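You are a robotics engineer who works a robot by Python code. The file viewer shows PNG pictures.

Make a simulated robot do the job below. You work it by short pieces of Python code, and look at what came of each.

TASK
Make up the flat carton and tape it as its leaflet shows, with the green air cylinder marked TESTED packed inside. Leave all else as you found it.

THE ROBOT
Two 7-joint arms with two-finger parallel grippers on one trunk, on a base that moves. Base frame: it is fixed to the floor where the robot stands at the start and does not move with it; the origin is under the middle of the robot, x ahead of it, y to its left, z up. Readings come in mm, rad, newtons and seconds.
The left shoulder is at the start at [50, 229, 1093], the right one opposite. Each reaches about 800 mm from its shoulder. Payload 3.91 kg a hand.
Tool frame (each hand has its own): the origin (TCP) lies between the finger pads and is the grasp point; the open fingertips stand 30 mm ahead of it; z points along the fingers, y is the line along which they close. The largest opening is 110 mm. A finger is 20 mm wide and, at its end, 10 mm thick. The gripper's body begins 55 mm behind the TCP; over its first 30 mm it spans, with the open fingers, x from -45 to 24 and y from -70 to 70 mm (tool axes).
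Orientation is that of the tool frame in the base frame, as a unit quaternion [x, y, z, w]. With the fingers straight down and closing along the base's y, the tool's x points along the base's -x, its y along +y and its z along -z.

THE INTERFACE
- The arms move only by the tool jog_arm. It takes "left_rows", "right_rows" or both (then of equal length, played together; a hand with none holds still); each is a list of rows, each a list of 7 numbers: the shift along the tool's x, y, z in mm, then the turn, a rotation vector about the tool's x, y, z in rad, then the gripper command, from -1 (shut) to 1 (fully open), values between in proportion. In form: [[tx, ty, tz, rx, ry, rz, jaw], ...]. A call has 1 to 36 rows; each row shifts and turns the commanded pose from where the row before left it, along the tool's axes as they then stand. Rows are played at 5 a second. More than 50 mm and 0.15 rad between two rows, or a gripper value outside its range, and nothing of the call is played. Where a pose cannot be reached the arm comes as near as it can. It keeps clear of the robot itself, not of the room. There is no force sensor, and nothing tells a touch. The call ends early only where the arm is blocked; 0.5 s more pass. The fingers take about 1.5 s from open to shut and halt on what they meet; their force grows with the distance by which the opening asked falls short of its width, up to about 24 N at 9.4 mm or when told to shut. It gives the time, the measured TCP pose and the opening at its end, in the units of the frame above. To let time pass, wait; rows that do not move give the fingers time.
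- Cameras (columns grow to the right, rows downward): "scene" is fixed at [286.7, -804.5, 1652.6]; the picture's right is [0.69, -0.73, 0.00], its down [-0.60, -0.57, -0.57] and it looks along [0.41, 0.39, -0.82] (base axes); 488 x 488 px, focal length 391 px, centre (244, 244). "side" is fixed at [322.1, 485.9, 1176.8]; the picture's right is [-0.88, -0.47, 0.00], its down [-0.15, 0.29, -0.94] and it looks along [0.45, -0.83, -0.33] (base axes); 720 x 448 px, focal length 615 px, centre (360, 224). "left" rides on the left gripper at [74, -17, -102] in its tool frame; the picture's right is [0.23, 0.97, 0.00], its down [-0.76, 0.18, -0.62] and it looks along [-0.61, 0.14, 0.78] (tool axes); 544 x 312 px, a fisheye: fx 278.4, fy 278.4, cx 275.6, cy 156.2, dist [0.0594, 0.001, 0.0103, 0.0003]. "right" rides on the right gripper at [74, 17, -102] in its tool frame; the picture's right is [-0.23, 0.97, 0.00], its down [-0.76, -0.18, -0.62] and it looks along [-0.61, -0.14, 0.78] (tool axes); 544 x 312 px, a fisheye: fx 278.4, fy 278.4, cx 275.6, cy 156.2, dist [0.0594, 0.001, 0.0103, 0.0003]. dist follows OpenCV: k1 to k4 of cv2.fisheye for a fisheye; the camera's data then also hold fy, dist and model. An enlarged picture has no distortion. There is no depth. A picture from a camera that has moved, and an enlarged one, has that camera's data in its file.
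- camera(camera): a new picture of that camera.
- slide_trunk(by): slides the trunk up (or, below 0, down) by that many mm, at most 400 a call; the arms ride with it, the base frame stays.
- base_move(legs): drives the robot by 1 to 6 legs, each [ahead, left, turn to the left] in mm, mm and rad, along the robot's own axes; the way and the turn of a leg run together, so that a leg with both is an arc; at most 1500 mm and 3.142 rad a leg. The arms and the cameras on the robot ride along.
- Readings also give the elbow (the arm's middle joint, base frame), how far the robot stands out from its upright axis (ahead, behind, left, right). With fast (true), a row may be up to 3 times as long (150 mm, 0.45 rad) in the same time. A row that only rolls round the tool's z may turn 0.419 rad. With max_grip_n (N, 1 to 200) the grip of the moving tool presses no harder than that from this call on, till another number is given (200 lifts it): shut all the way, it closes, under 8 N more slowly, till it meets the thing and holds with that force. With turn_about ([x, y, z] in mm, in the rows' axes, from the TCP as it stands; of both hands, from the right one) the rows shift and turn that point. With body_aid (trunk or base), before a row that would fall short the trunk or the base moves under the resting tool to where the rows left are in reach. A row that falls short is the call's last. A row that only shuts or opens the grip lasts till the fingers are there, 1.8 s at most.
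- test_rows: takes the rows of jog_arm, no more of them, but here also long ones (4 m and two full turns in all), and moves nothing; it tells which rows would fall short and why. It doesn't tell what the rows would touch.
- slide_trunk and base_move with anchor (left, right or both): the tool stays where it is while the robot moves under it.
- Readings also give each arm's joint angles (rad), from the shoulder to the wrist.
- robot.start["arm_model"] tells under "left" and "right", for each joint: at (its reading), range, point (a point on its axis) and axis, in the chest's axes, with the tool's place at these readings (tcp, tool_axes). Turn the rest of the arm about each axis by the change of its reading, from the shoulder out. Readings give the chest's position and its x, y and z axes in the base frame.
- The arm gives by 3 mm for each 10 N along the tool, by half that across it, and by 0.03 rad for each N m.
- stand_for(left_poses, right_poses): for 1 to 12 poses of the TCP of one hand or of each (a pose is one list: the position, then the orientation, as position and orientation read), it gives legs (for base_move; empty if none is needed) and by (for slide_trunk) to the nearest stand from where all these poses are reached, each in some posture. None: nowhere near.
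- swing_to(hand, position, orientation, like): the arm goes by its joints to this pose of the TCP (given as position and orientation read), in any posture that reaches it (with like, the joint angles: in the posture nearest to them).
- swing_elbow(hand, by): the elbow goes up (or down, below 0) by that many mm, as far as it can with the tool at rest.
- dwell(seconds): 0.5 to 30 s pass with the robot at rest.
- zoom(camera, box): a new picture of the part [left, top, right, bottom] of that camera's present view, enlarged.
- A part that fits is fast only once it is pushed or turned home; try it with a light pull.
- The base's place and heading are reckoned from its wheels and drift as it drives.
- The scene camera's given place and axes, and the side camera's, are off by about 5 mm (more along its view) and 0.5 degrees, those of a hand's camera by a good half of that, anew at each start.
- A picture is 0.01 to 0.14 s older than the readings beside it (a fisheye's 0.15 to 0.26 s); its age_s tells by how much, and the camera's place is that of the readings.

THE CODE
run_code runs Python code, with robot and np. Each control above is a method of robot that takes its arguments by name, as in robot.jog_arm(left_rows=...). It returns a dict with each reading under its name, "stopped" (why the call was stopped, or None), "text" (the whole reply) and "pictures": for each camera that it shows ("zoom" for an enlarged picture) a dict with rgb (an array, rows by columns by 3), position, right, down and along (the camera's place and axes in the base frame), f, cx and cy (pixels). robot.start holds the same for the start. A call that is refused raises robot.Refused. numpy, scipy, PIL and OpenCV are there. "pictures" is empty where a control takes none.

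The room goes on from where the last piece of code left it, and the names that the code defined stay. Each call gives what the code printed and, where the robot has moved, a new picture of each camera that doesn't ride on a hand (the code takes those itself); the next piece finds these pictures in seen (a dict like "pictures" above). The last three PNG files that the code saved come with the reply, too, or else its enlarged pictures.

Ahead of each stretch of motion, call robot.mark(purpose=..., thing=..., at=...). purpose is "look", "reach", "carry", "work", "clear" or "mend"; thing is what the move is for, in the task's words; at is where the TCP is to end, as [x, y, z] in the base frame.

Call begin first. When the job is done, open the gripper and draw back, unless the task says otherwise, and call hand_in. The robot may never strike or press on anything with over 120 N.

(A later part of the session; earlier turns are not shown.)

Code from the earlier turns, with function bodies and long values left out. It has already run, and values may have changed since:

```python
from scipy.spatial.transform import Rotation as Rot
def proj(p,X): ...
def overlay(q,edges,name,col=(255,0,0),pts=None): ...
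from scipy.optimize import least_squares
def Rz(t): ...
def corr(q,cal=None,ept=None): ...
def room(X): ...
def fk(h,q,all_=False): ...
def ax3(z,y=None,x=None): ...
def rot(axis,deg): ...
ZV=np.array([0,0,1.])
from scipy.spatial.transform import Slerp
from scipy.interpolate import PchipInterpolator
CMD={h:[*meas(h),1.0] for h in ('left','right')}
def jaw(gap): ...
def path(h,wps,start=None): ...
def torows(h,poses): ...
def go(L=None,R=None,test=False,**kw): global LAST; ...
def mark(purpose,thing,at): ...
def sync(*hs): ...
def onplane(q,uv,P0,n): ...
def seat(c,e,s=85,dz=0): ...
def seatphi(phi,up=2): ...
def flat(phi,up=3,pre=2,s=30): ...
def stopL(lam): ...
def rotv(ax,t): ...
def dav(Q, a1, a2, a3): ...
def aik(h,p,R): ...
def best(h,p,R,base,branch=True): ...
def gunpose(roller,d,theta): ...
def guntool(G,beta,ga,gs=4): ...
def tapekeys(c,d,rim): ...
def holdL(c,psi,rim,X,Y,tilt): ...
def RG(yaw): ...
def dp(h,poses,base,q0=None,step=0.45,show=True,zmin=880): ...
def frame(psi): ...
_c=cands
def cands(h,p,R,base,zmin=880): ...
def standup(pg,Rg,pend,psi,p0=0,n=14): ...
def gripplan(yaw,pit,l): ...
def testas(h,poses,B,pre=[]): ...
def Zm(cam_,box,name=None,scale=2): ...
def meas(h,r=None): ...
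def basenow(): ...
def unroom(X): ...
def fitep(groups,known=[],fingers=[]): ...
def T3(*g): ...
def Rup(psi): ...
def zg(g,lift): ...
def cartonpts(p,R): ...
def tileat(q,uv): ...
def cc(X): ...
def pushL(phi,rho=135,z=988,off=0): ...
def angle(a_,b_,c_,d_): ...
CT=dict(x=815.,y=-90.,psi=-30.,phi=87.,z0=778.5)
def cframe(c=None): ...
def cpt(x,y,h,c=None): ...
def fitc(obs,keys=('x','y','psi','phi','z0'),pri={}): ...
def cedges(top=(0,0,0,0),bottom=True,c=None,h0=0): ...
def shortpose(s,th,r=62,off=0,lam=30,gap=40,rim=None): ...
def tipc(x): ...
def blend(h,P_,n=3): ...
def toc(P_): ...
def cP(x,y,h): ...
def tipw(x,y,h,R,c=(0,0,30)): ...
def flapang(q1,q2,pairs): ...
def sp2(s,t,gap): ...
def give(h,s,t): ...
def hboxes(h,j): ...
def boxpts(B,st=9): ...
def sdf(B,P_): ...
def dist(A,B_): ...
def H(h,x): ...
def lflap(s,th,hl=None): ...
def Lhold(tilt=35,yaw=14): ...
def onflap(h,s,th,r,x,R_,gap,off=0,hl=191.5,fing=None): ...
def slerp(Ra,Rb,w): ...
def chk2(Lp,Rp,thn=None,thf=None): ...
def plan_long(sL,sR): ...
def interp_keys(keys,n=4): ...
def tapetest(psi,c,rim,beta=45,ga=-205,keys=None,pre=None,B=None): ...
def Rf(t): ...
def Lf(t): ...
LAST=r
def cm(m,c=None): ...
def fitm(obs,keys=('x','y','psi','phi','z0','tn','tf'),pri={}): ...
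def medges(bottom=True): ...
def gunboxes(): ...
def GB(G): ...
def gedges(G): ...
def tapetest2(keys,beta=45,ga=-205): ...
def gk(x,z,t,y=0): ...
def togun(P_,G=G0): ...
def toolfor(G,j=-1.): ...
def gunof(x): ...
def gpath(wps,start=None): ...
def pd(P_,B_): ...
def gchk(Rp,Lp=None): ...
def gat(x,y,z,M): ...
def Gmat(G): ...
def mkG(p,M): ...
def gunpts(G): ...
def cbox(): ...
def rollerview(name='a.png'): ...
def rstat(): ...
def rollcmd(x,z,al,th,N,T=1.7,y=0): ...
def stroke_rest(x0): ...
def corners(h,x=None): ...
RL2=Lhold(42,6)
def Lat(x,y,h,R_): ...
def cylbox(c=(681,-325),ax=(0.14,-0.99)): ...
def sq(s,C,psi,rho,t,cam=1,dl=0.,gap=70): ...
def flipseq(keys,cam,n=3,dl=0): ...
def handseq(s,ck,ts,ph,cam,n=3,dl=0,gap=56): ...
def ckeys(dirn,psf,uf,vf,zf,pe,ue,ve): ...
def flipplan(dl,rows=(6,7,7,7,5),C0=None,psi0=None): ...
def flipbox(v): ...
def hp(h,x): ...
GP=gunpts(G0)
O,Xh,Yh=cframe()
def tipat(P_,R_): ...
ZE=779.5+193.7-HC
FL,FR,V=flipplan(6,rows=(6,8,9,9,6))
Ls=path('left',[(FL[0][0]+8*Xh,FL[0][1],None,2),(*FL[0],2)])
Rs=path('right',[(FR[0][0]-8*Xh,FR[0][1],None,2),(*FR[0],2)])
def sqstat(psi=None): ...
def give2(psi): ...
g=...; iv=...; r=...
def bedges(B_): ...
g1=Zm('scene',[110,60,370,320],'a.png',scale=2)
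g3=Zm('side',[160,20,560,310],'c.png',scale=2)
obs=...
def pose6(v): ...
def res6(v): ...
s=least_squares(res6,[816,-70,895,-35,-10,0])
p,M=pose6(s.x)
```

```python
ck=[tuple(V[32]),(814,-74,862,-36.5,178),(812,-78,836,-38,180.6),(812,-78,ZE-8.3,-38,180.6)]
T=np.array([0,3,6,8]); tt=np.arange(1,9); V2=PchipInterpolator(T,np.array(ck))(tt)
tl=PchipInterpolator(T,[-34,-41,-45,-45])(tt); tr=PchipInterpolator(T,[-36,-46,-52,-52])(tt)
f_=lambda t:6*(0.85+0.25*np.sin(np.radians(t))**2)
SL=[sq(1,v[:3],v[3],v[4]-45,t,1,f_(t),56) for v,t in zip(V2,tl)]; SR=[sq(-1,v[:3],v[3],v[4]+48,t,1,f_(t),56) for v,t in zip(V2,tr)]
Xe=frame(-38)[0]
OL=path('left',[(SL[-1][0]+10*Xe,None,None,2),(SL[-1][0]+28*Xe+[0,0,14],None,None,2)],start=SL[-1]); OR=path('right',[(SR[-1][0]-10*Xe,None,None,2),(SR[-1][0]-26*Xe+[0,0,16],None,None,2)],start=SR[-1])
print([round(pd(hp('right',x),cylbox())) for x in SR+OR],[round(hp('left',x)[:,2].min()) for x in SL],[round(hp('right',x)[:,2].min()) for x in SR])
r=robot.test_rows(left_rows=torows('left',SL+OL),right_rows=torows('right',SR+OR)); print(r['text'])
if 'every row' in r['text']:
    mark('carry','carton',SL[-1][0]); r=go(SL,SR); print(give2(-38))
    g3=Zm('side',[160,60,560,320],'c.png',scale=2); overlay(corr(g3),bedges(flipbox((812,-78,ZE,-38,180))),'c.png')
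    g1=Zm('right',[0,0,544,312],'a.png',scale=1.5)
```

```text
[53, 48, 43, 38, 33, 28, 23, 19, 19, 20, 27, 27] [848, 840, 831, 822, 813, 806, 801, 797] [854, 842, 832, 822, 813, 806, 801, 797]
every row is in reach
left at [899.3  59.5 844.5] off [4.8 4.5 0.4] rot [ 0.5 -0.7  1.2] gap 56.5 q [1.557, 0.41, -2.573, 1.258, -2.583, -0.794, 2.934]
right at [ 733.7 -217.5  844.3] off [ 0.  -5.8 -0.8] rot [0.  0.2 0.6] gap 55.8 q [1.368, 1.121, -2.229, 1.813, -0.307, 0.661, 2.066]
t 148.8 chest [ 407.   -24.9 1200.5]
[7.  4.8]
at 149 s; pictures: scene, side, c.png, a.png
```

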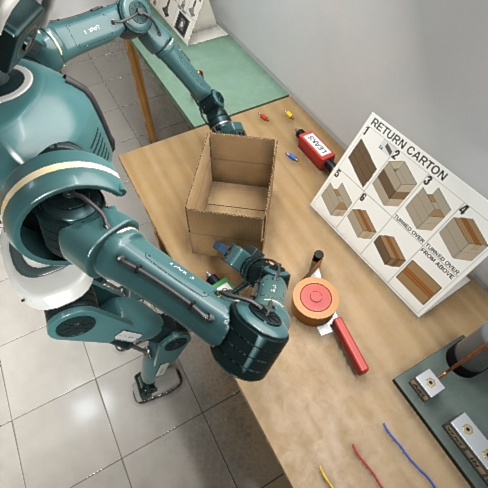

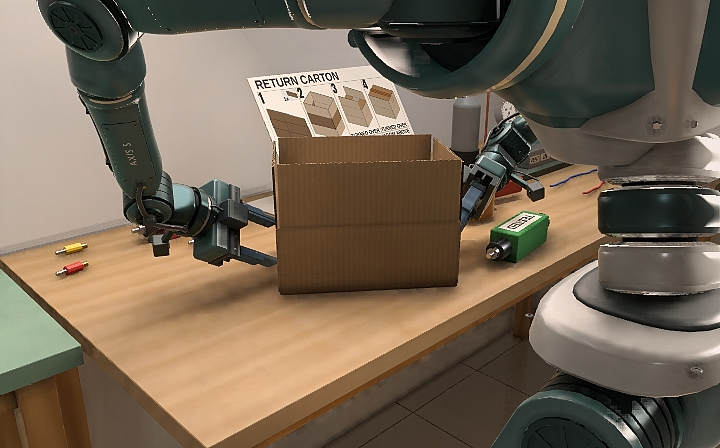

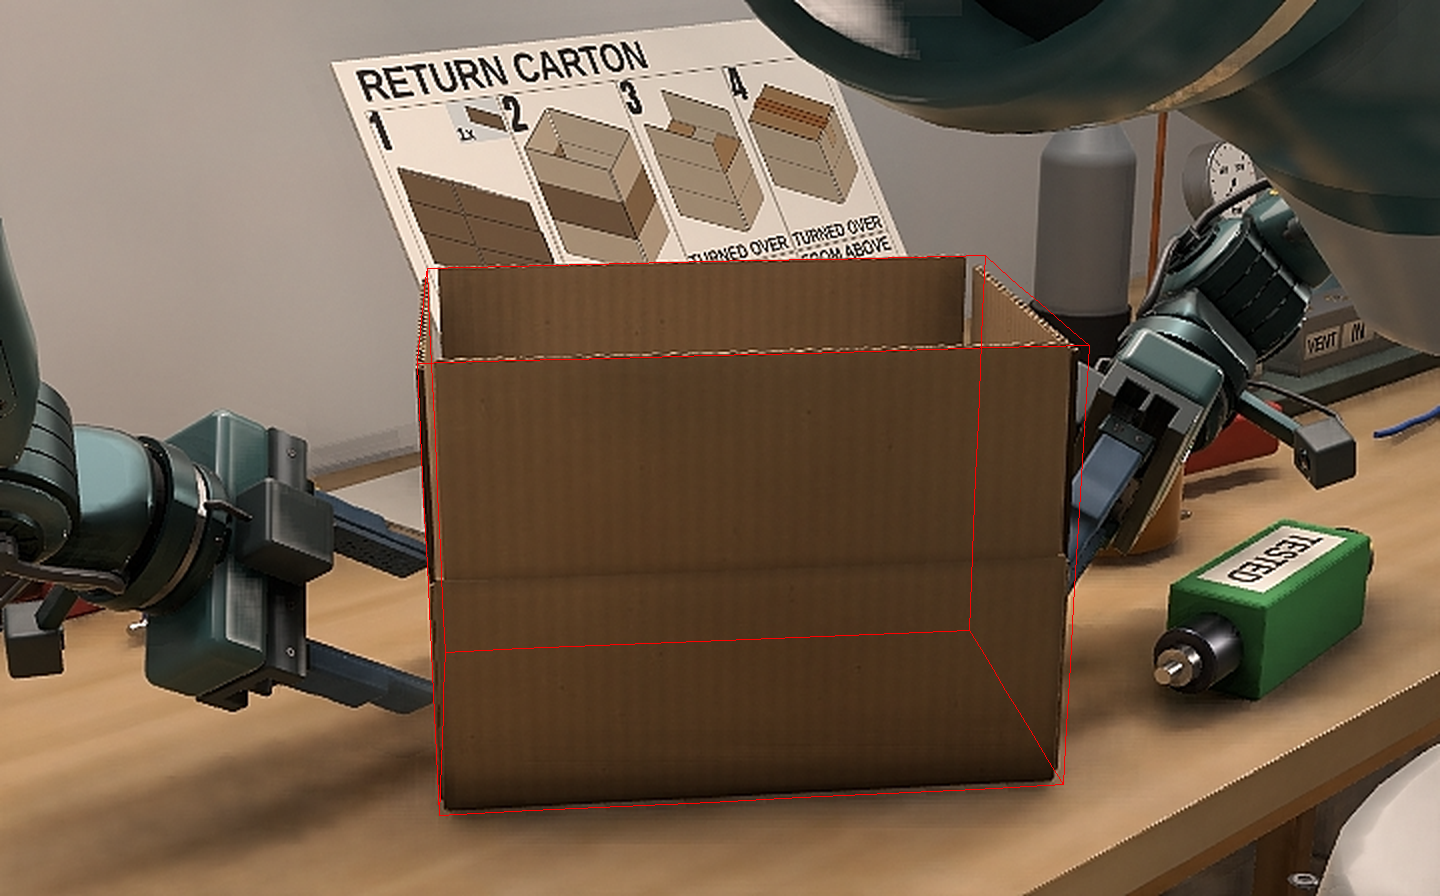

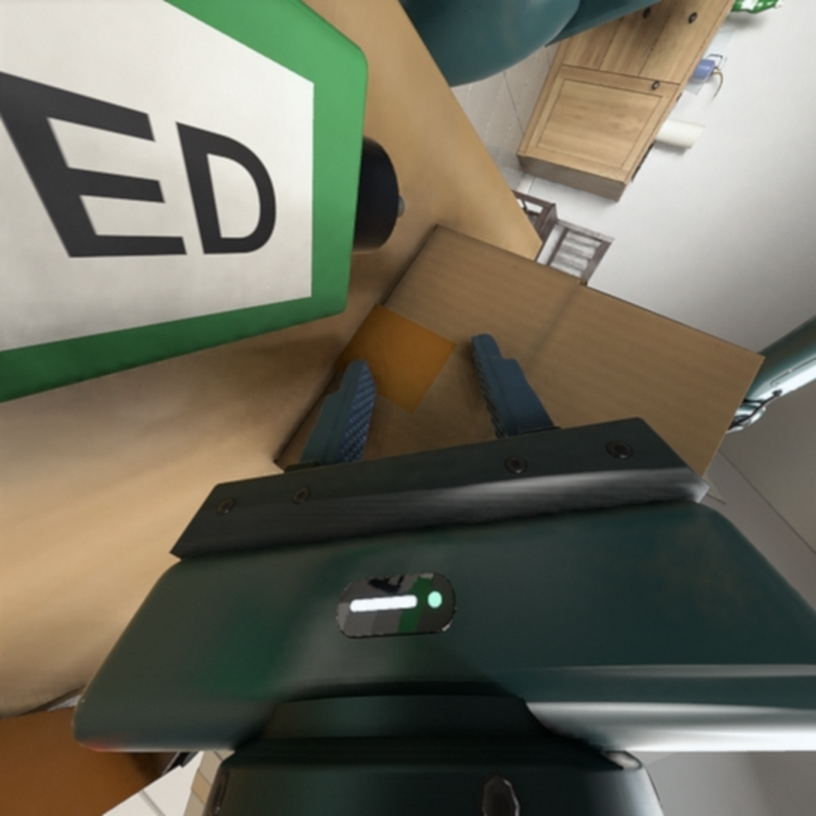

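```python
CT.update(x=812.5,y=-77.,psi=-38.,phi=90.,z0=779.5,hr=104.2,tn=0.,tf=0.); RIM=100.7; RIMZ=779.5+106.4
obs=[(g3,(445,809),(129.5,-92,2.2)),(g3,(1054,779),(-129.5,-92,2.2)),(g3,(436,581),(129.5,-92,104.2)),(g3,(1065,555),(-129.5,-92,104.2)),(g3,(441,269),('f',126,89.5)),(g3,(965,258),('f',-126,89.5)),(g3,(436,361),('n',126,89.5)),(g3,(1070,346),('n',-126,89.5))]
qa=Zm('scene',[160,110,300,280],'a.png',scale=2); overlay(corr(qa),cedges(bottom=False,h0=-87.3),'a.png')
fitm(obs,keys=('x','y','psi','z0','tn','tf'),pri={'tn':(0,2),'tf':(0,2)})
def obox():
    O,X,Y=cframe(); return (np.array([O[0],O[1],779.5]),np.stack([X,Y,ZV],1),np.array([[(130,133.3),(-92,92),(0,189.5)],[(-133.3,-130),(-92,92),(0,189.5)],[(-133,133),(89,92.3),(0,194)],[(-133,133),(-92.3,-89),(0,194)]],float))
O,Xh,Yh=cframe(); L0=CMD['left']; R0=CMD['right']
CA=np.array([-0.14,0.99,0]); CA/=np.linalg.norm(CA); Rc=ax3(-ZV,x=CA); pc=np.array([681,-325,816.])
print('R turn',np.degrees(Rot.from_matrix(R0[1].T@Rc).as_rotvec()))
RLv=Lhold(0,0); print('L turn',np.degrees(Rot.from_matrix(L0[1].T@RLv).as_rotvec()))
R17=path('right',[(R0[0]-12*Xh,None,None,2),(R0[0]-36*Xh+[0,0,35],slerp(R0[1],Rc,.12),None,2),(np.array([700,-300,950.]),slerp(R0[1],Rc,.55),jaw(70),8),(pc+[0,0,85],Rc,jaw(80),9)])
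L13=path('left',[(L0[0]+12*Xh,None,None,2),(L0[0]+40*Xh+[0,0,35],slerp(L0[1],RLv,.1),None,2),(tipw(215,-25,150,slerp(L0[1],RLv,.55)),slerp(L0[1],RLv,.55),jaw(85),8),(tipw(235,-28,215,RLv),RLv,1.,9)])
for i,(l,r_) in enumerate(zip(L13,R17)): print(i,'L-carton %.0f R-carton %.0f R-cyl %.0f R-gun %.0f'%(pd(hp('left',l),obox()),pd(hp('right',r_),obox()),pd(hp('right',r_),cylbox()),pd(GP,H('right',r_))),round(hp('left',l)[:,0].max()))
r=go(L13,R17,test=True)
```

```text
{'x': 813.7, 'y': -78.2, 'psi': -37.7, 'phi': 90.0, 'z0': 779.1, 'tn': 0.1, 'tf': 0.2, 'hr': 104.2} res [ 1.1  0.3 -0.7  0.1  0.2 -0.3  0.1  0.4 -0.5 -0.2  0.8 -0.9 -0.4  0.9 -0.6 -0.2  0.1  0.1]
R turn [ 60.  -34.1 104.4]
L turn [63.3  0.6 63.7]
0 L-carton -1 R-carton -1 R-cyl 19 R-gun 51 990
1 L-carton 5 R-carton 7 R-cyl 21 R-gun 50 994
2 L-carton 17 R-carton 13 R-cyl 22 R-gun 64 1010
3 L-carton 28 R-carton 21 R-cyl 22 R-gun 83 1024
4 L-carton 31 R-carton 25 R-cyl 22 R-gun 95 1033
5 L-carton 34 R-carton 30 R-cyl 28 R-gun 110 1040
6 L-carton 36 R-carton 35 R-cyl 38 R-gun 124 1046
7 L-carton 38 R-carton 39 R-cyl 49 R-gun 136 1051
8 L-carton 38 R-carton 44 R-cyl 58 R-gun 141 1054
9 L-carton 39 R-carton 48 R-cyl 66 R-gun 143 1056
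10 L-carton 38 R-carton 53 R-cyl 71 R-gun 146 1058
11 L-carton 37 R-carton 57 R-cyl 73 R-gun 149 1060
12 L-carton 36 R-carton 62 R-cyl 74 R-gun 153 1061
13 L-carton 36 R-carton 65 R-cyl 74 R-gun 155 1062
14 L-carton 35 R-carton 69 R-cyl 73 R-gun 154 1061
15 L-carton 36 R-carton 74 R-cyl 72 R-gun 147 1060
16 L-carton 37 R-carton 79 R-cyl 69 R-gun 138 1058
17 L-carton 38 R-carton 82 R-cyl 65 R-gun 128 1054
18 L-carton 40 R-carton 79 R-cyl 60 R-gun 119 1050
19 L-carton 42 R-carton 64 R-cyl 54 R-gun 111 1045
20 L-carton 44 R-carton 49 R-cyl 46 R-gun 104 1039
left_rows 21 max step 24.9 0.088
right_rows 21 max step 23.9 0.131
left hand would fall short: row 4, 6, 7, 8, 9, 10, 11, 12, 13, 14, 15, 16, 17, 18, 19, 20, 21 (row 4: joint 3, 7 at its end (1 is at the shoulder); short by 14.0 mm and 0.052 rad; another posture of the arm reaches the last pose; with body_aid the robot looks for a place from which the rows are in reach)
right hand would fall short: row 7, 8, 9, 10, 11, 12, 13, 14, 15, 16, 17, 18, 19, 20, 21 (row 7: joint 3, 7 at its end (1 is at the shoulder); short by 15.0 mm and 0.122 rad; another posture of the arm reaches the last pose; with body_aid the robot looks for a place from which the rows are in reach)
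at 149 s; pictures: scene, side, a.png
```

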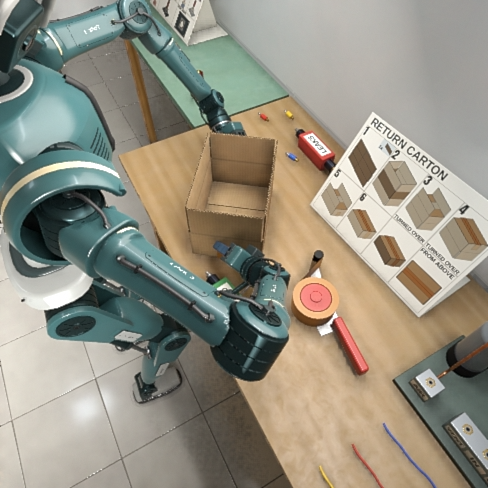

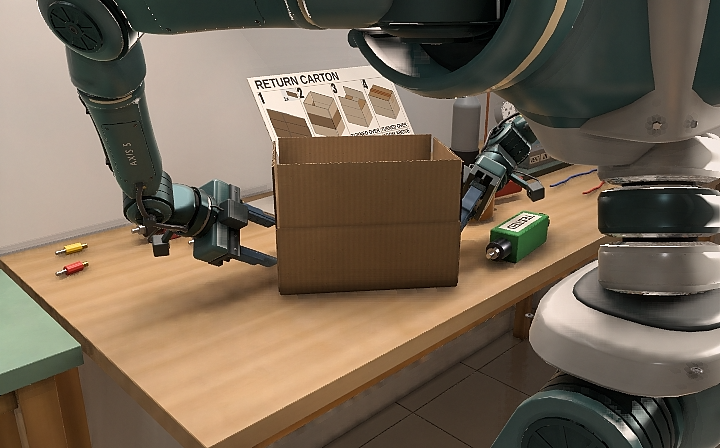

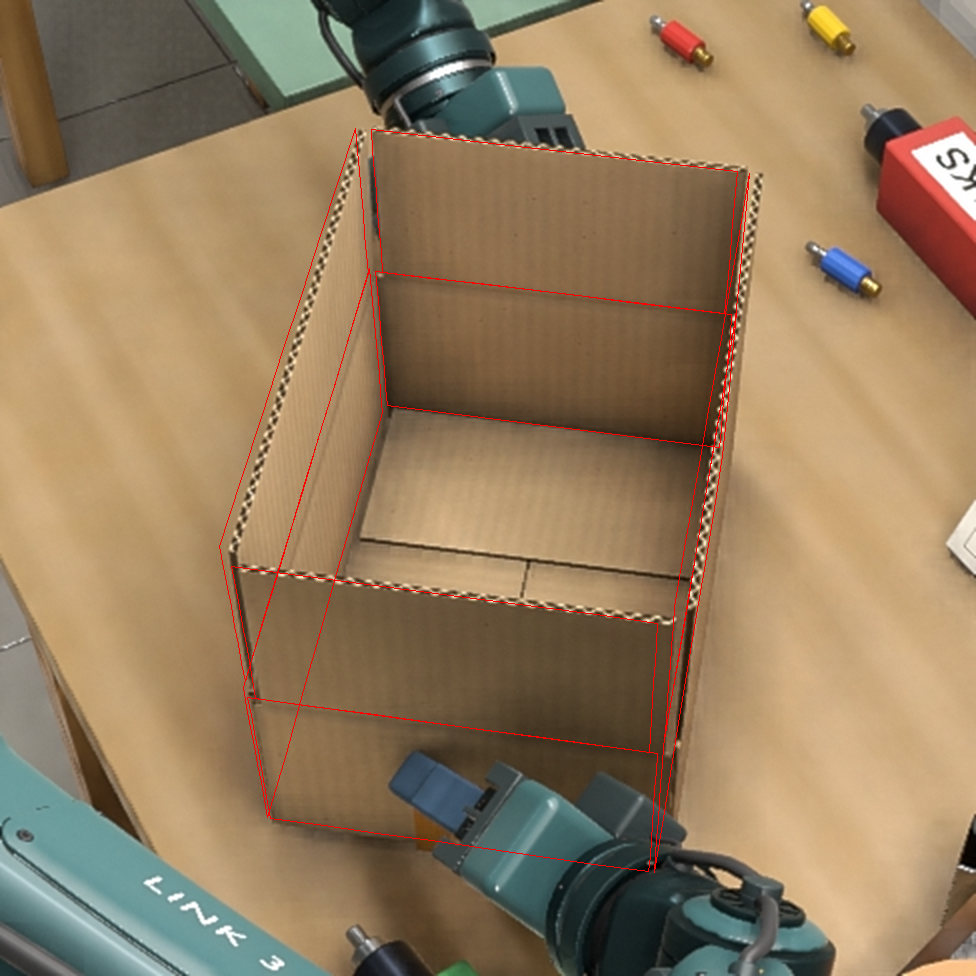

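```python
BASE=basenow()
def postures(h,p,R_,q0=None,top=2):
    q,ew,m=_c(h,p,R_,BASE,-1e9); out=[]
    for br in(1,-1):
        ok=(q[:,5]*br>0)&(m>0.03)
        if not ok.any(): print('   branch',br,'none'); continue
        e0=room(np.array(LAST[h+'_elbow'])); sc=np.where(ok,np.minimum(m,.35)-0.15*np.abs(q[:,:4]-np.array(q0 or LAST[h+'_joint angles'])[:4]).sum(1),-9); i=sc.argmax()
        print('   branch',br,q[i].round(2).tolist(),np.round(ew[i]),round(m[i],2)); out.append(q[i])
    return out
print(LAST['left_joint angles'],LAST['right_joint angles'])
for nm,sg in(('inside',1),('outside',-1)):
    print('R cyl camera',nm); postures('right',pc+[0,0,60],ax3(-ZV,x=sg*CA)); postures('right',pc,ax3(-ZV,x=sg*CA))
    print('R place'); postures('right',cP(0,0,43),ax3(-ZV,x=sg*Xh)); postures('right',cP(0,0,240),ax3(-ZV,x=sg*Xh))
    print('R far flap'); Rr_=shortpose(-1,0,lam=35)[1]@(np.eye(3) if sg>0 else np.diag([-1,-1,1.])); postures('right',tipw(-90,100,165,Rr_),Rr_)
print('L vertical, camera far'); postures('left',tipw(200,-28,215,RLv),RLv); postures('left',tipw(0,-28,105,RLv),RLv)
print('L hold'); postures('left',tipw(0,-110,165,Lhold(22,18)),Lhold(22,18)); postures('left',tipw(-12,-60,110,RL2),RL2)
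```

```text
[1.557, 0.41, -2.573, 1.258, -2.583, -0.794, 2.934] [1.368, 1.121, -2.229, 1.813, -0.307, 0.661, 2.066]
R cyl camera inside
   branch 1 [1.44, 1.4, -2.01, 2.37, -2.02, 1.2, -0.65] [ 531. -558. 1183.] 0.15
   branch -1 [1.44, 1.4, -2.01, 2.37, 1.13, -1.2, 2.49] [ 531. -558. 1183.] 0.15
   branch 1 [1.36, 1.28, -2.14, 2.24, -2.16, 1.04, -0.57] [ 561. -548. 1168.] 0.28
   branch -1 [1.36, 1.28, -2.14, 2.24, 0.98, -1.04, 2.57] [ 561. -548. 1168.] 0.28
R place
   branch 1 [1.39, 0.35, -1.96, 1.67, -1.8, 1.14, 0.5] [ 752. -343. 1141.] 0.6
   branch -1 [1.39, 0.35, -1.96, 1.67, 1.34, -1.14, -2.64] [ 752. -343. 1141.] 0.36
   branch 1 [1.69, 0.45, -1.68, 1.86, -1.48, 1.49, 0.5] [ 747. -370. 1233.] 0.52
   branch -1 [1.69, 0.45, -1.68, 1.86, 1.66, -1.49, -2.64] [ 747. -370. 1233.] 0.36
R far flap
   branch 1 [1.8, 1.2, -2.11, 2.19, -1.78, 0.65, 0.13] [ 589. -538. 1219.] 0.32
   branch -1 [2.08, 1.1, -2.45, 2.19, 1.4, -0.5, -2.96] [ 602. -526. 1261.] 0.04
R cyl camera outside
   branch 1 [1.44, 1.4, -2.01, 2.37, -2.02, 1.2, 2.49] [ 531. -558. 1183.] 0.15
   branch -1 [1.44, 1.4, -2.01, 2.37, 1.13, -1.2, -0.65] [ 531. -558. 1183.] 0.15
   branch 1 [1.36, 1.28, -2.14, 2.24, -2.16, 1.04, 2.57] [ 561. -548. 1168.] 0.28
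   branch -1 [1.36, 1.28, -2.14, 2.24, 0.98, -1.04, -0.57] [ 561. -548. 1168.] 0.28
R place
   branch 1 [1.39, 0.35, -1.96, 1.67, -1.8, 1.14, -2.64] [ 752. -343. 1141.] 0.36
   branch -1 [1.39, 0.35, -1.96, 1.67, 1.34, -1.14, 0.5] [ 752. -343. 1141.] 0.6
   branch 1 [1.69, 0.45, -1.68, 1.86, -1.48, 1.49, -2.64] [ 747. -370. 1233.] 0.36
   branch -1 [1.69, 0.45, -1.68, 1.86, 1.66, -1.49, 0.5] [ 747. -370. 1233.] 0.52
R far flap
   branch 1 [2.08, 1.1, -2.45, 2.19, -1.75, 0.5, -2.96] [ 602. -526. 1261.] 0.04
   branch -1 [1.8, 1.2, -2.11, 2.19, 1.37, -0.65, 0.13] [ 589. -538. 1219.] 0.32
L vertical, camera far
   branch 1 [2.03, 0.39, -2.21, 1.53, -1.09, 1.18, 0.24] [ 725.  306. 1319.] 0.36
   branch -1 [1.66, 0.51, -1.66, 1.53, 1.65, -1.53, -2.8] [ 735.  339. 1224.] 0.2
   branch 1 [1.59, 0.12, -1.9, 1.68, -1.59, 1.25, 0.9] [ 767.  223. 1200.] 0.52
   branch -1 [1.59, 0.12, -1.9, 1.68, 1.55, -1.25, -2.24] [ 767.  223. 1200.] 0.52
L hold
   branch 1 [1.6, 0.35, -1.81, 2.35, -2.1, 1.43, 1.72] [ 754.  293. 1205.] 0.16
   branch -1 [1.6, 0.35, -1.81, 2.35, 1.04, -1.43, -1.42] [ 754.  293. 1205.] 0.16
   branch 1 [1.54, 0.37, -2.15, 2.29, -2.83, 1.08, 1.66] [ 751.  300. 1180.] 0.04
   branch -1 [1.54, 0.37, -2.15, 2.29, 0.31, -1.08, -1.49] [ 751.  300. 1180.] 0.22
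at 149 s; pictures: none, as the robot has not moved
```

```python
def fkroom(h,q):
    P_,Rt=fk(h,q); Rb=Rz(np.radians(BASE[2])); return Rb@P_+[BASE[0],BASE[1],BASE[3]],Rb@Rt
def jpath(h,q0,q1,x0,x1,n,bump=(0,0,0)):
    q0=np.array(q0);q1=np.array(q1); a0=fkroom(h,q0); a1=fkroom(h,q1); out=[]
    for i in range(1,n+1):
        w=i/n; w=0.65*w+0.35*(3*w*w-2*w**3); p,R_=fkroom(h,q0+(q1-q0)*w)
        dR=slerp(x0[1]@a0[1].T,x1[1]@a1[1].T,w)
        out.append((p+(1-w)*(x0[0]-a0[0])+w*(x1[0]-a1[0])+np.sin(np.pi*w)*np.array(bump),dR@R_,x0[2]+(x1[2]-x0[2])*w))
    return out
Lo=path('left',[(L0[0]+12*Xh,None,None,2),(L0[0]+36*Xh+[0,0,14],None,None,2)])
LT=(tipw(225,-28,215,RLv),RLv,1.)
qT=postures('left',LT[0],LT[1])[0]
L13=Lo+jpath('left',LAST['left_joint angles'],qT,Lo[-1],LT,16)
Rc=ax3(-ZV,x=-CA); print('R turn',np.degrees(Rot.from_matrix(R0[1].T@Rc).as_rotvec()))
R17=path('right',[(R0[0]-12*Xh,None,None,2),(R0[0]-36*Xh+[0,0,35],slerp(R0[1],Rc,.08),None,2),(np.array([700,-285,925.]),slerp(R0[1],Rc,.55),jaw(70),5),(pc+[0,0,85],Rc,jaw(80),5)])
for i,l in enumerate(L13):
    r_=R17[min(i,len(R17)-1)]; print(i,np.round(tipc(l)),'L-carton %.0f R-carton %.0f R-cyl %.0f R-gun %.0f'%(pd(hp('left',l),obox()),pd(hp('right',r_),obox()),pd(hp('right',r_),cylbox()),pd(GP,H('right',r_))),round(hp('left',l)[:,0].max()),round(hp('left',l)[:,2].min()))
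r=go(L13,R17,test=True)
nxt=[(tipw(80,-28,200,RLv),RLv,1.),(tipw(0,-28,105,RLv),RLv,1.),(tipw(0,-60,215,RLv),RLv,.5),(tipw(0,-135,200,Lhold(22,18)),Lhold(22,18),.5),(tipw(0,-110,165,Lhold(22,18)),Lhold(22,18),.5),(tipw(-8,8,111,Lhold(32,22)),Lhold(32,22),.5),(tipw(-12,-56,113,RL2),RL2,.5)]
print(robot.test_rows(left_rows=torows('left',L13+nxt))['text'])
```

```text
branch 1 [2.01, 0.41, -2.21, 1.47, -1.09, 1.2, 0.17] [ 724.  313. 1314.] 0.35
   branch -1 [1.65, 0.53, -1.65, 1.47, 1.64, -1.54, -2.88] [ 733.  344. 1221.] 0.13
R turn [ 30.4  53.4 -57.8]
0 [138.  -3.  50.] L-carton -1 R-carton -1 R-cyl 19 R-gun 51 990 797
1 [146.  -3.  50.] L-carton 5 R-carton 7 R-cyl 21 R-gun 50 994 797
2 [156.  -3.  54.] L-carton 15 R-carton 18 R-cyl 30 R-gun 62 1001 802
3 [170.  -3.  64.] L-carton 29 R-carton 31 R-cyl 32 R-gun 79 1009 811
4 [182.  20.  71.] L-carton 40 R-carton 40 R-cyl 33 R-gun 89 1026 817
5 [198.  43.  81.] L-carton 52 R-carton 47 R-cyl 40 R-gun 99 1044 825
6 [217.  65.  91.] L-carton 67 R-carton 55 R-cyl 49 R-gun 113 1060 835
7 [237.  83. 103.] L-carton 82 R-carton 59 R-cyl 57 R-gun 123 1073 846
8 [258.  96. 114.] L-carton 94 R-carton 64 R-cyl 60 R-gun 123 1082 856
9 [277. 104. 125.] L-carton 102 R-carton 69 R-cyl 61 R-gun 121 1087 868
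10 [293. 105. 135.] L-carton 107 R-carton 70 R-cyl 60 R-gun 118 1090 880
11 [303. 100. 143.] L-carton 107 R-carton 70 R-cyl 58 R-gun 113 1092 893
12 [309.  91. 151.] L-carton 105 R-carton 71 R-cyl 53 R-gun 109 1091 906
13 [307.  77. 158.] L-carton 102 R-carton 73 R-cyl 46 R-gun 104 1090 920
14 [300.  61. 165.] L-carton 98 R-carton 73 R-cyl 46 R-gun 104 1087 934
15 [289.  43. 173.] L-carton 87 R-carton 73 R-cyl 46 R-gun 104 1081 947
16 [274.  24. 182.] L-carton 71 R-carton 73 R-cyl 46 R-gun 104 1073 957
17 [257.   5. 193.] L-carton 58 R-carton 73 R-cyl 46 R-gun 104 1062 967
18 [240. -12. 204.] L-carton 44 R-carton 73 R-cyl 46 R-gun 104 1048 980
19 [225. -28. 215.] L-carton 37 R-carton 73 R-cyl 46 R-gun 104 1033 994
left_rows 20 max step 27.5 0.163
right_rows 20 max step 24.1 0.138
left hand would fall short: row 12, 13, 14, 15, 16, 17, 18, 19, 20 (row 12: joint 3 at its end (1 is at the shoulder); short by 11.0 mm and 0.122 rad; another posture of the arm reaches the last pose; with body_aid the robot looks for a place from which the rows are in reach)
left hand would fall short: row 12, 13, 14, 15, 16, 17, 18, 19, 20, 21, 22, 23, 24 (row 12: joint 3 at its end (1 is at the shoulder); short by 11.0 mm and 0.122 rad; another posture of the arm reaches the last pose; with body_aid the robot looks for a place from which the rows are in reach)
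at 149 s; pictures: scene, side
```

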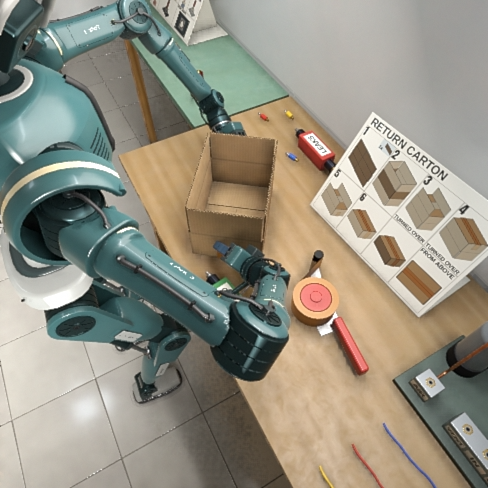

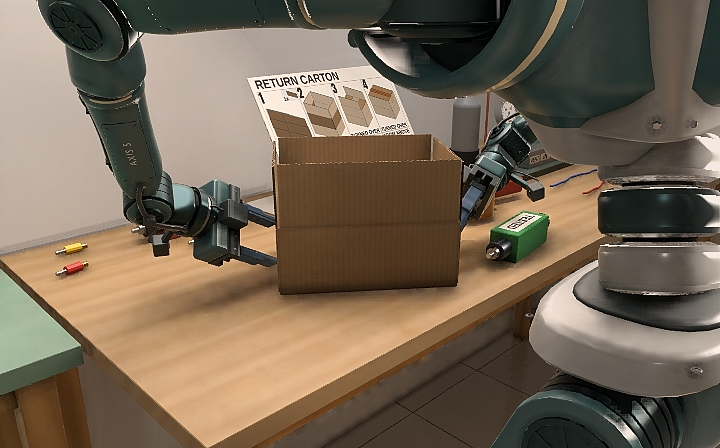

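```python
def jpath2(h,qs,x0,x1,ns):
    T=np.r_[0,np.cumsum(ns)]; f_=PchipInterpolator(T,np.array(qs,float)); a0=fkroom(h,qs[0]); a1=fkroom(h,qs[-1]); out=[]
    for i in range(1,T[-1]+1):
        w=i/T[-1]; p,R_=fkroom(h,f_(i)); dR=slerp(x0[1]@a0[1].T,x1[1]@a1[1].T,w)
        out.append((p+(1-w)*(x0[0]-a0[0])+w*(x1[0]-a1[0]),dR@R_,x0[2]+(x1[2]-x0[2])*w))
    return out
q0=np.array(LAST['left_joint angles']); good=[]
for qm in ([1.75,.45,-2.3,1.4,-2.3,0.0,1.9],[1.8,.5,-2.2,1.5,-2.0,0.0,1.2],[1.8,.5,-2.2,1.5,-2.5,0.1,2.0],[1.7,.55,-2.1,1.5,-1.5,0.0,0.8]):
    P_=Lo+jpath2('left',[q0,qm,qT],Lo[-1],LT,(9,9))
    t=robot.test_rows(left_rows=torows('left',P_+nxt))['text']; v=np.array(torows('left',P_))
    print(qm,t[:150],'step',np.linalg.norm(v[:,3:6],axis=1).max().round(2),'clear',min(round(pd(hp('left',l),obox())) for l in P_[3:]),max(round(hp('left',l)[:,0].max()) for l in P_))
    good.append(P_)
```

```text
[1.75, 0.45, -2.3, 1.4, -2.3, 0.0, 1.9] every row is in reach step 0.25 clear 29 1105
[1.8, 0.5, -2.2, 1.5, -2.0, 0.0, 1.2] left hand would fall short: row 16, 17, 18, 19, 20, 21, 22, 23, 24 (row 16: joint 3, 5 at its end (1 is at the shoulder); short by 7.0 mm and 0.087 ra step 0.23 clear 12 1098
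[1.8, 0.5, -2.2, 1.5, -2.5, 0.1, 2.0] every row is in reach step 0.27 clear 23 1115
[1.7, 0.55, -2.1, 1.5, -1.5, 0.0, 0.8] left hand would fall short: row 17, 18, 19, 20, 21, 22, 23, 24, 25, 26, 27 (row 17: joint 3, 5 at its end (1 is at the shoulder); short by 12.0 mm and step 0.27 clear 24 1080
at 149 s; pictures: scene, side
```

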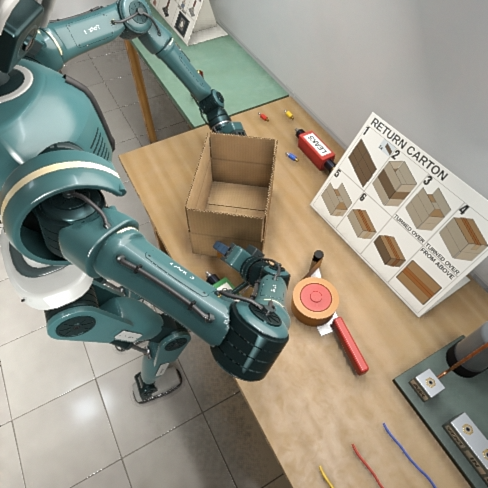

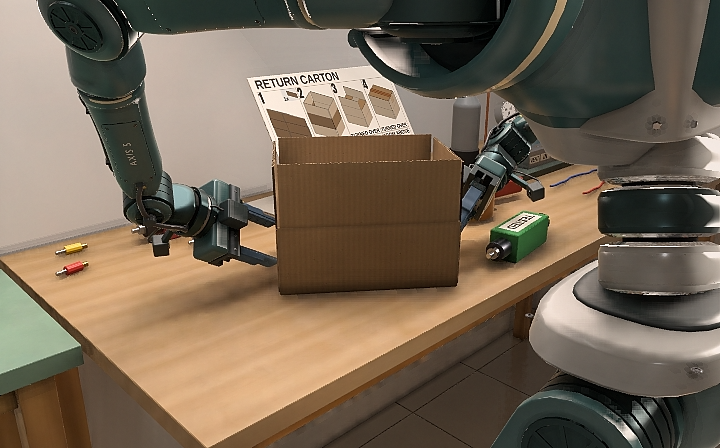

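```python
def retime(x0,P_,dr=0.135,dp_=42.,n=None):
    A=[tuple(x0)]+list(P_); d=[max(Rot.from_matrix(a_[1].T@b_[1]).magnitude()/dr,np.linalg.norm(a_[0]-b_[0])/dp_,1e-4) for a_,b_ in zip(A[:-1],A[1:])]
    S=np.r_[0,np.cumsum(d)]; n=n or int(np.ceil(S[-1])); t=np.linspace(0,S[-1],n+1)[1:]
    Pp=PchipInterpolator(S,np.array([a_[0] for a_ in A]))(t); Rr_=Slerp(S,Rot.from_matrix([a_[1] for a_ in A]))(np.minimum(t,S[-1])).as_matrix(); J=np.interp(t,S,[a_[2] for a_ in A])
    return [(Pp[i],Rr_[i],float(J[i])) for i in range(n)]
Lsw=retime(Lo[-1],jpath2('left',[q0,[1.75,.45,-2.3,1.4,-2.3,0.0,1.9],qT],Lo[-1],LT,(20,20)),dr=.145)
L13=Lo+Lsw; print(len(L13),[round(hp('left',l)[:,2].min()) for l in L13],[round(pd(hp('left',l),obox())) for l in L13])
t=robot.test_rows(left_rows=torows('left',L13+nxt))['text']; print(t)
R17=path('right',[(R0[0]-12*Xh,None,None,2),(R0[0]-36*Xh+[0,0,35],slerp(R0[1],Rc,.08),None,2),(np.array([700,-285,925.]),slerp(R0[1],Rc,.55),jaw(70),6),(pc+[0,0,85],Rc,jaw(80),6)])
if 'every row' in t:
    mark('reach','green air cylinder marked TESTED',pc)
    r=go(L13,R17)
    g1=Zm('right',[0,0,544,312],'a.png',scale=1.5); cb=cylbox(); EC=bedges(cb)+bedges((cb[0],cb[1],cb[2][1:])); overlay(corr(g1),EC,'a.png')
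    g2=Zm('left',[0,0,544,312],'b.png',scale=1.5); overlay(corr(g2),cedges(bottom=False,h0=-87.3),'b.png')
    g3=Zm('side',[240,90,580,320],'c.png',scale=2); overlay(corr(g3),EC+cedges(bottom=False,h0=-87.3),'c.png')
```

```text
23 [797, 797, 802, 811, 823, 836, 850, 865, 879, 892, 905, 918, 931, 944, 956, 965, 972, 974, 971, 972, 976, 983, 994] [-1, 5, 15, 29, 29, 31, 35, 40, 49, 59, 69, 79, 89, 98, 103, 104, 101, 95, 85, 73, 62, 46, 37]
every row is in reach
left at [ 928.4  117.1 1022.9] off [-0.9  0.1 -1.2] rot [0.1 0.1 0.5] gap 108.4 q [1.941, 0.457, -2.093, 1.47, -1.19, 1.276, 0.211]
right at [ 683.1 -328.8  901.2] off [ 2.1 -3.8  0.2] rot [ 0.3 -0.2  0.5] gap 80.2 q [1.667, 1.433, -2.152, 2.396, -1.932, 1.232, 2.45]
t 153.8 chest [ 406.3  -25.6 1198.7]
at 154 s; pictures: scene, side, a.png, b.png, c.png
```

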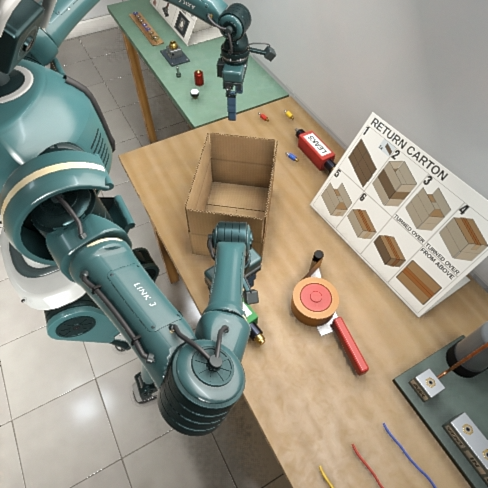

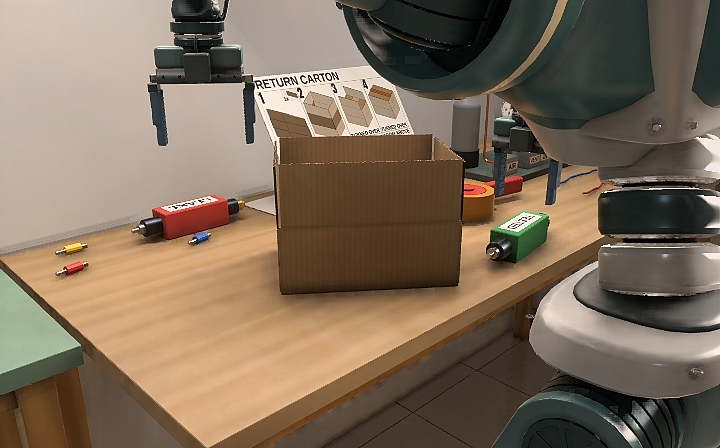

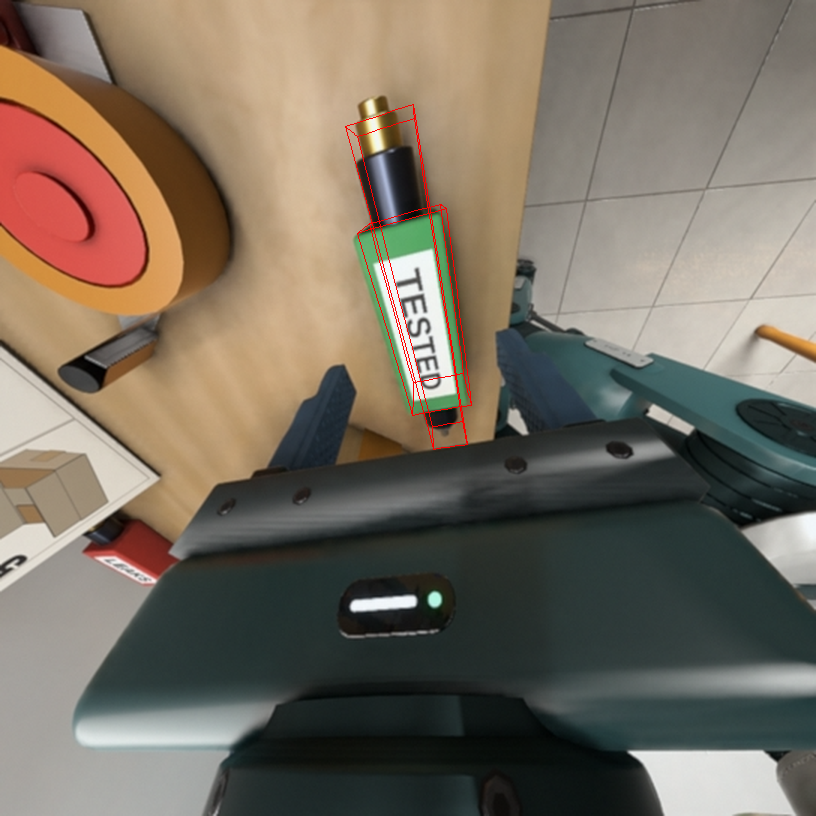

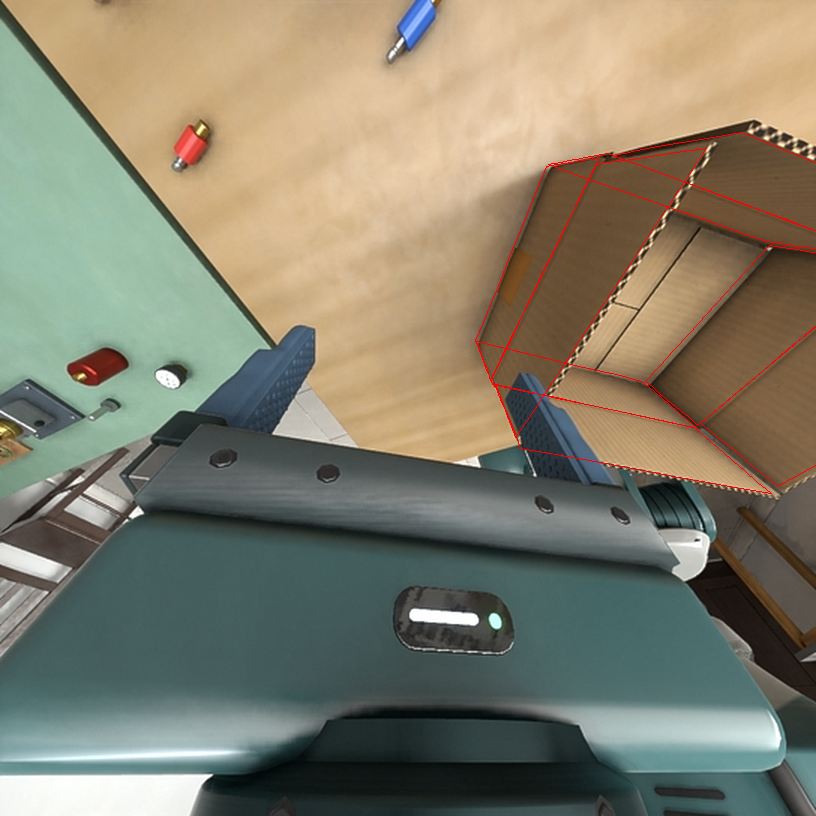

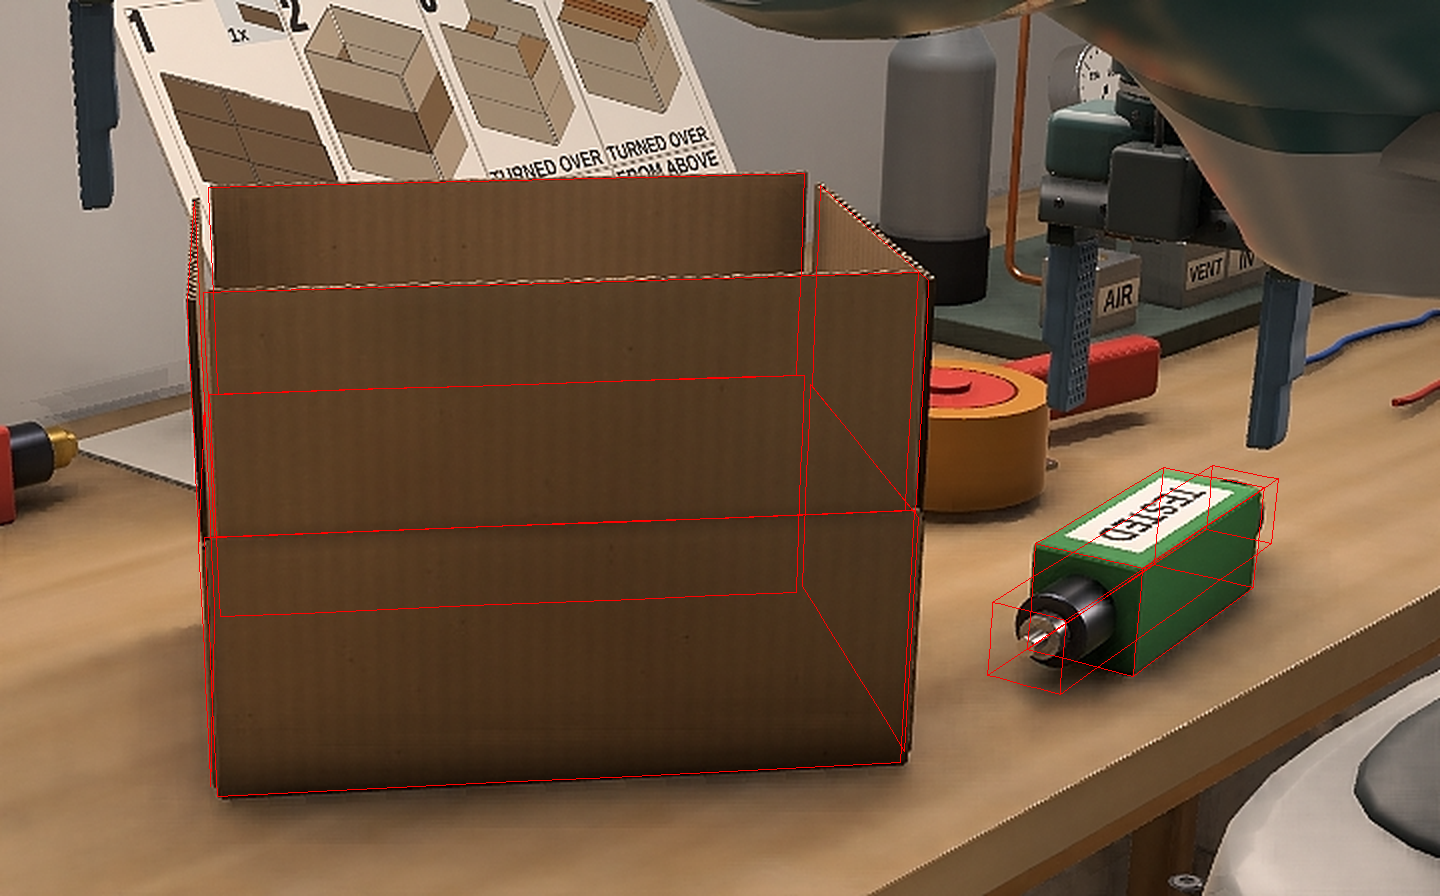

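```python
z1=Zm('right',[210,-60,300,30],'a.png',scale=1.2) if False else Zm('right',[170,0,340,2],'a.png',scale=1.2)
z2=Zm('right',[265,135,325,195],'b.png',scale=1.2)
def tocyl(P_): d=P_-cb[0]; return np.round(cb[1].T@d,1)
for uv,z in(((372,98),806),((446,434),804),((355,236),828.5),((443,207),828.5),((413,409),828.5),((467,400),828.5)): print(uv,tocyl(onplane(g1,uv,np.array([0,0,z]),ZV)))
print('rod tip',tocyl(T3((g1,(446,434)),(g3,(1033,640)))))
z3=Zm('scene',[235,315,275,355],'c.png',scale=1)
```

```text
(372, 98) [113.5   2.4   2. ]
(446, 434) [-116.     2.5    0. ]
(355, 236) [64.  25.5 24.5]
(443, 207) [ 66.1 -22.4  24.5]
(413, 409) [-58.4  22.4  24.5]
(467, 400) [-58.8 -21.1  24.5]
rod tip [-113.     1.1    2.2]
at 154 s; pictures: a.png, b.png, c.png
```

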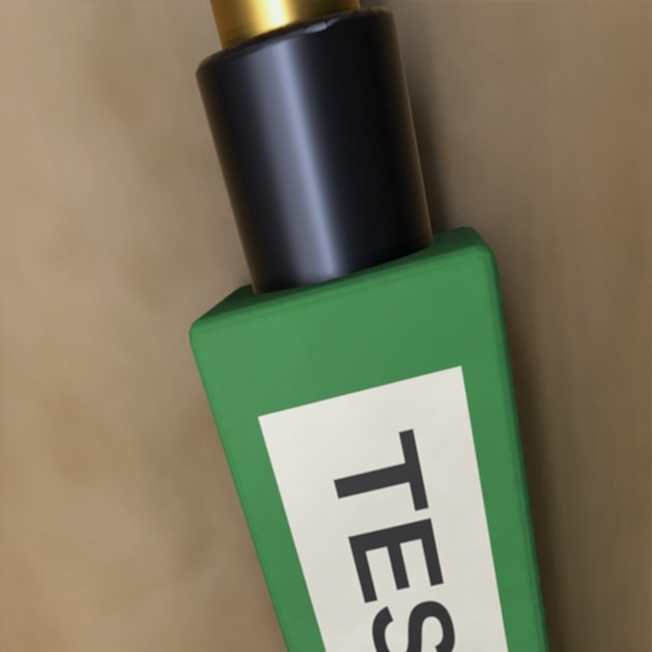

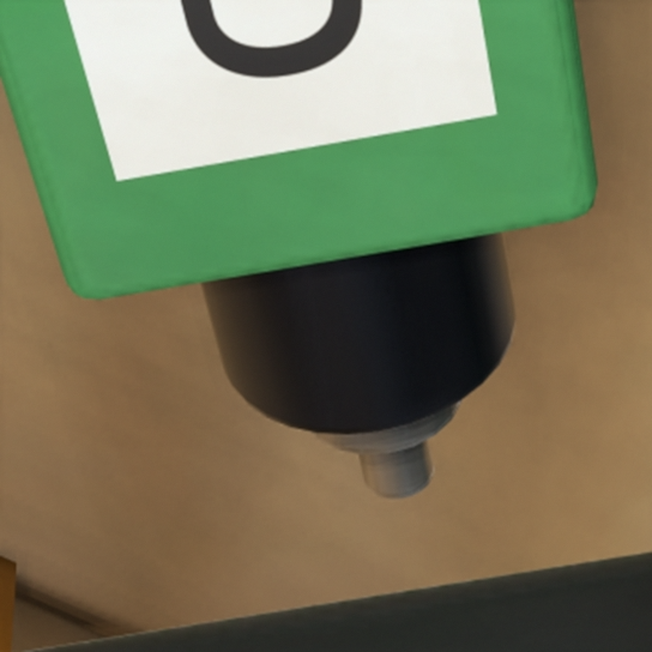

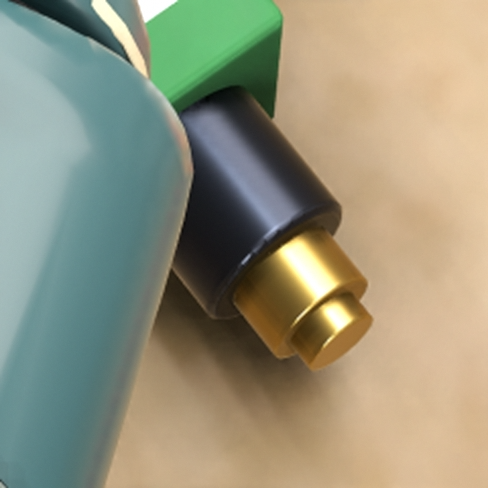

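```python
sync()
pc=np.array([682,-325,816.])
R18=path('right',[(pc+[0,0,35],Rc,jaw(76),2),(pc,Rc,jaw(70),3)])
Rp=ax3(-ZV,x=rot(ZV,-6)@Xh); pp=cP(0,0,0); pp[2]=822.5
def yawR(w): return rot(ZV,w*np.degrees(np.arctan2(np.cross(Rc[:,0],Rp[:,0])[2],Rc[:,0]@Rp[:,0])))@Rc
R19=path('right',[(pc+[3,0,45],Rc,-1.,3),(np.array([735,-305,990.]),yawR(.35),None,6),(np.array([775,-200,1036.]),yawR(.7),None,6),(np.array([*pp[:2],1018.]),Rp,None,6)],start=(pc,Rc,-1.))
def cylin(x): return (x[0]+12*x[1][:,2],x[1],np.array([[(-64,64),(-24,24),(-24,24)],[(-96,96),(-16,16),(-16,16)],[(-115,115),(-10,10),(-10,10)]],float))
for i,x in enumerate(R19):
    B_=cylin(x); P_=boxpts(B_[2])@B_[1].T+B_[0]; print(i,np.round(x[0]),'cyl-carton %.0f hand-carton %.0f L %.0f umin %.0f'%(pd(P_,obox()),pd(hp('right',x),obox()),min(pd(P_,H('left',CMD['left'])),dist(H('left',CMD['left']),H('right',x))[0]),P_[:,0].min()))
t=robot.test_rows(right_rows=torows('right',R18+R19+[(pp,Rp,-1.)]))['text']; print(t)
if 'every row' in t:
    mark('reach','green air cylinder marked TESTED',pc)
    r=go(None,R18); r=go(None,[(pc,Rc,-1.)])
    g1=Zm('right',[0,0,544,312],'a.png',scale=1.5); overlay(corr(g1),bedges(cylin(meas('right'))),'a.png')
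```

```text
0 [ 682. -325.  830.] cyl-carton 55 hand-carton 72 L 365 umin 650
1 [ 683. -325.  844.] cyl-carton 54 hand-carton 71 L 364 umin 651
2 [ 685. -325.  861.] cyl-carton 53 hand-carton 70 L 362 umin 652
3 [ 689. -324.  881.] cyl-carton 61 hand-carton 64 L 359 umin 648
4 [ 696. -322.  905.] cyl-carton 67 hand-carton 57 L 352 umin 642
5 [ 706. -319.  930.] cyl-carton 71 hand-carton 58 L 342 umin 639
6 [ 716. -315.  954.] cyl-carton 75 hand-carton 62 L 331 umin 638
7 [ 726. -310.  975.] cyl-carton 72 hand-carton 71 L 320 umin 637
8 [ 735. -305.  990.] cyl-carton 70 hand-carton 78 L 313 umin 637
9 [ 742. -296. 1001.] cyl-carton 56 hand-carton 71 L 304 umin 637
10 [ 749. -281. 1012.] cyl-carton 36 hand-carton 56 L 288 umin 639
11 [ 756. -262. 1021.] cyl-carton 16 hand-carton 41 L 265 umin 642
12 [ 762. -241. 1029.] cyl-carton 20 hand-carton 33 L 242 umin 647
13 [ 769. -220. 1034.] cyl-carton 25 hand-carton 35 L 221 umin 653
14 [ 775. -200. 1036.] cyl-carton 27 hand-carton 37 L 203 umin 660
15 [ 782. -181. 1036.] cyl-carton 26 hand-carton 40 L 188 umin 668
16 [ 788. -161. 1035.] cyl-carton 26 hand-carton 50 L 164 umin 677
17 [ 795. -141. 1033.] cyl-carton 28 hand-carton 60 L 132 umin 688
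18 [ 801. -121. 1030.] cyl-carton 32 hand-carton 66 L 101 umin 699
19 [ 807. -100. 1025.] cyl-carton 31 hand-carton 72 L 71 umin 713
20 [ 814.  -78. 1018.] cyl-carton 31 hand-carton 79 L 42 umin 727
every row is in reach
left at [ 928.6  117.2 1023.2] off [0.3 0.2 0.3] rot [0. 0. 0.] gap 108.4 q [1.941, 0.457, -2.093, 1.47, -1.19, 1.276, 0.211]
right at [ 682.8 -324.1  816.3] off [0.8 0.9 0.3] rot [ 0.   0.  -0.4] gap 69.9 q [1.384, 1.272, -2.159, 2.238, -2.15, 1.035, 2.588]
t 155.8 chest [ 406.1  -25.6 1198.2]
left at [ 928.6  117.2 1023.2] off [0.3 0.2 0.3] rot [0. 0. 0.] gap 108.4 q [1.941, 0.457, -2.093, 1.47, -1.19, 1.276, 0.211]
right at [ 682.9 -324.   816.5] off [0.9 1.  0.5] rot [ 0.   0.  -0.3] gap 49.5 q [1.384, 1.274, -2.159, 2.238, -2.15, 1.035, 2.588]
t 156.9 chest [ 406.1  -25.6 1198.2]
at 157 s; pictures: scene, side, a.png
```

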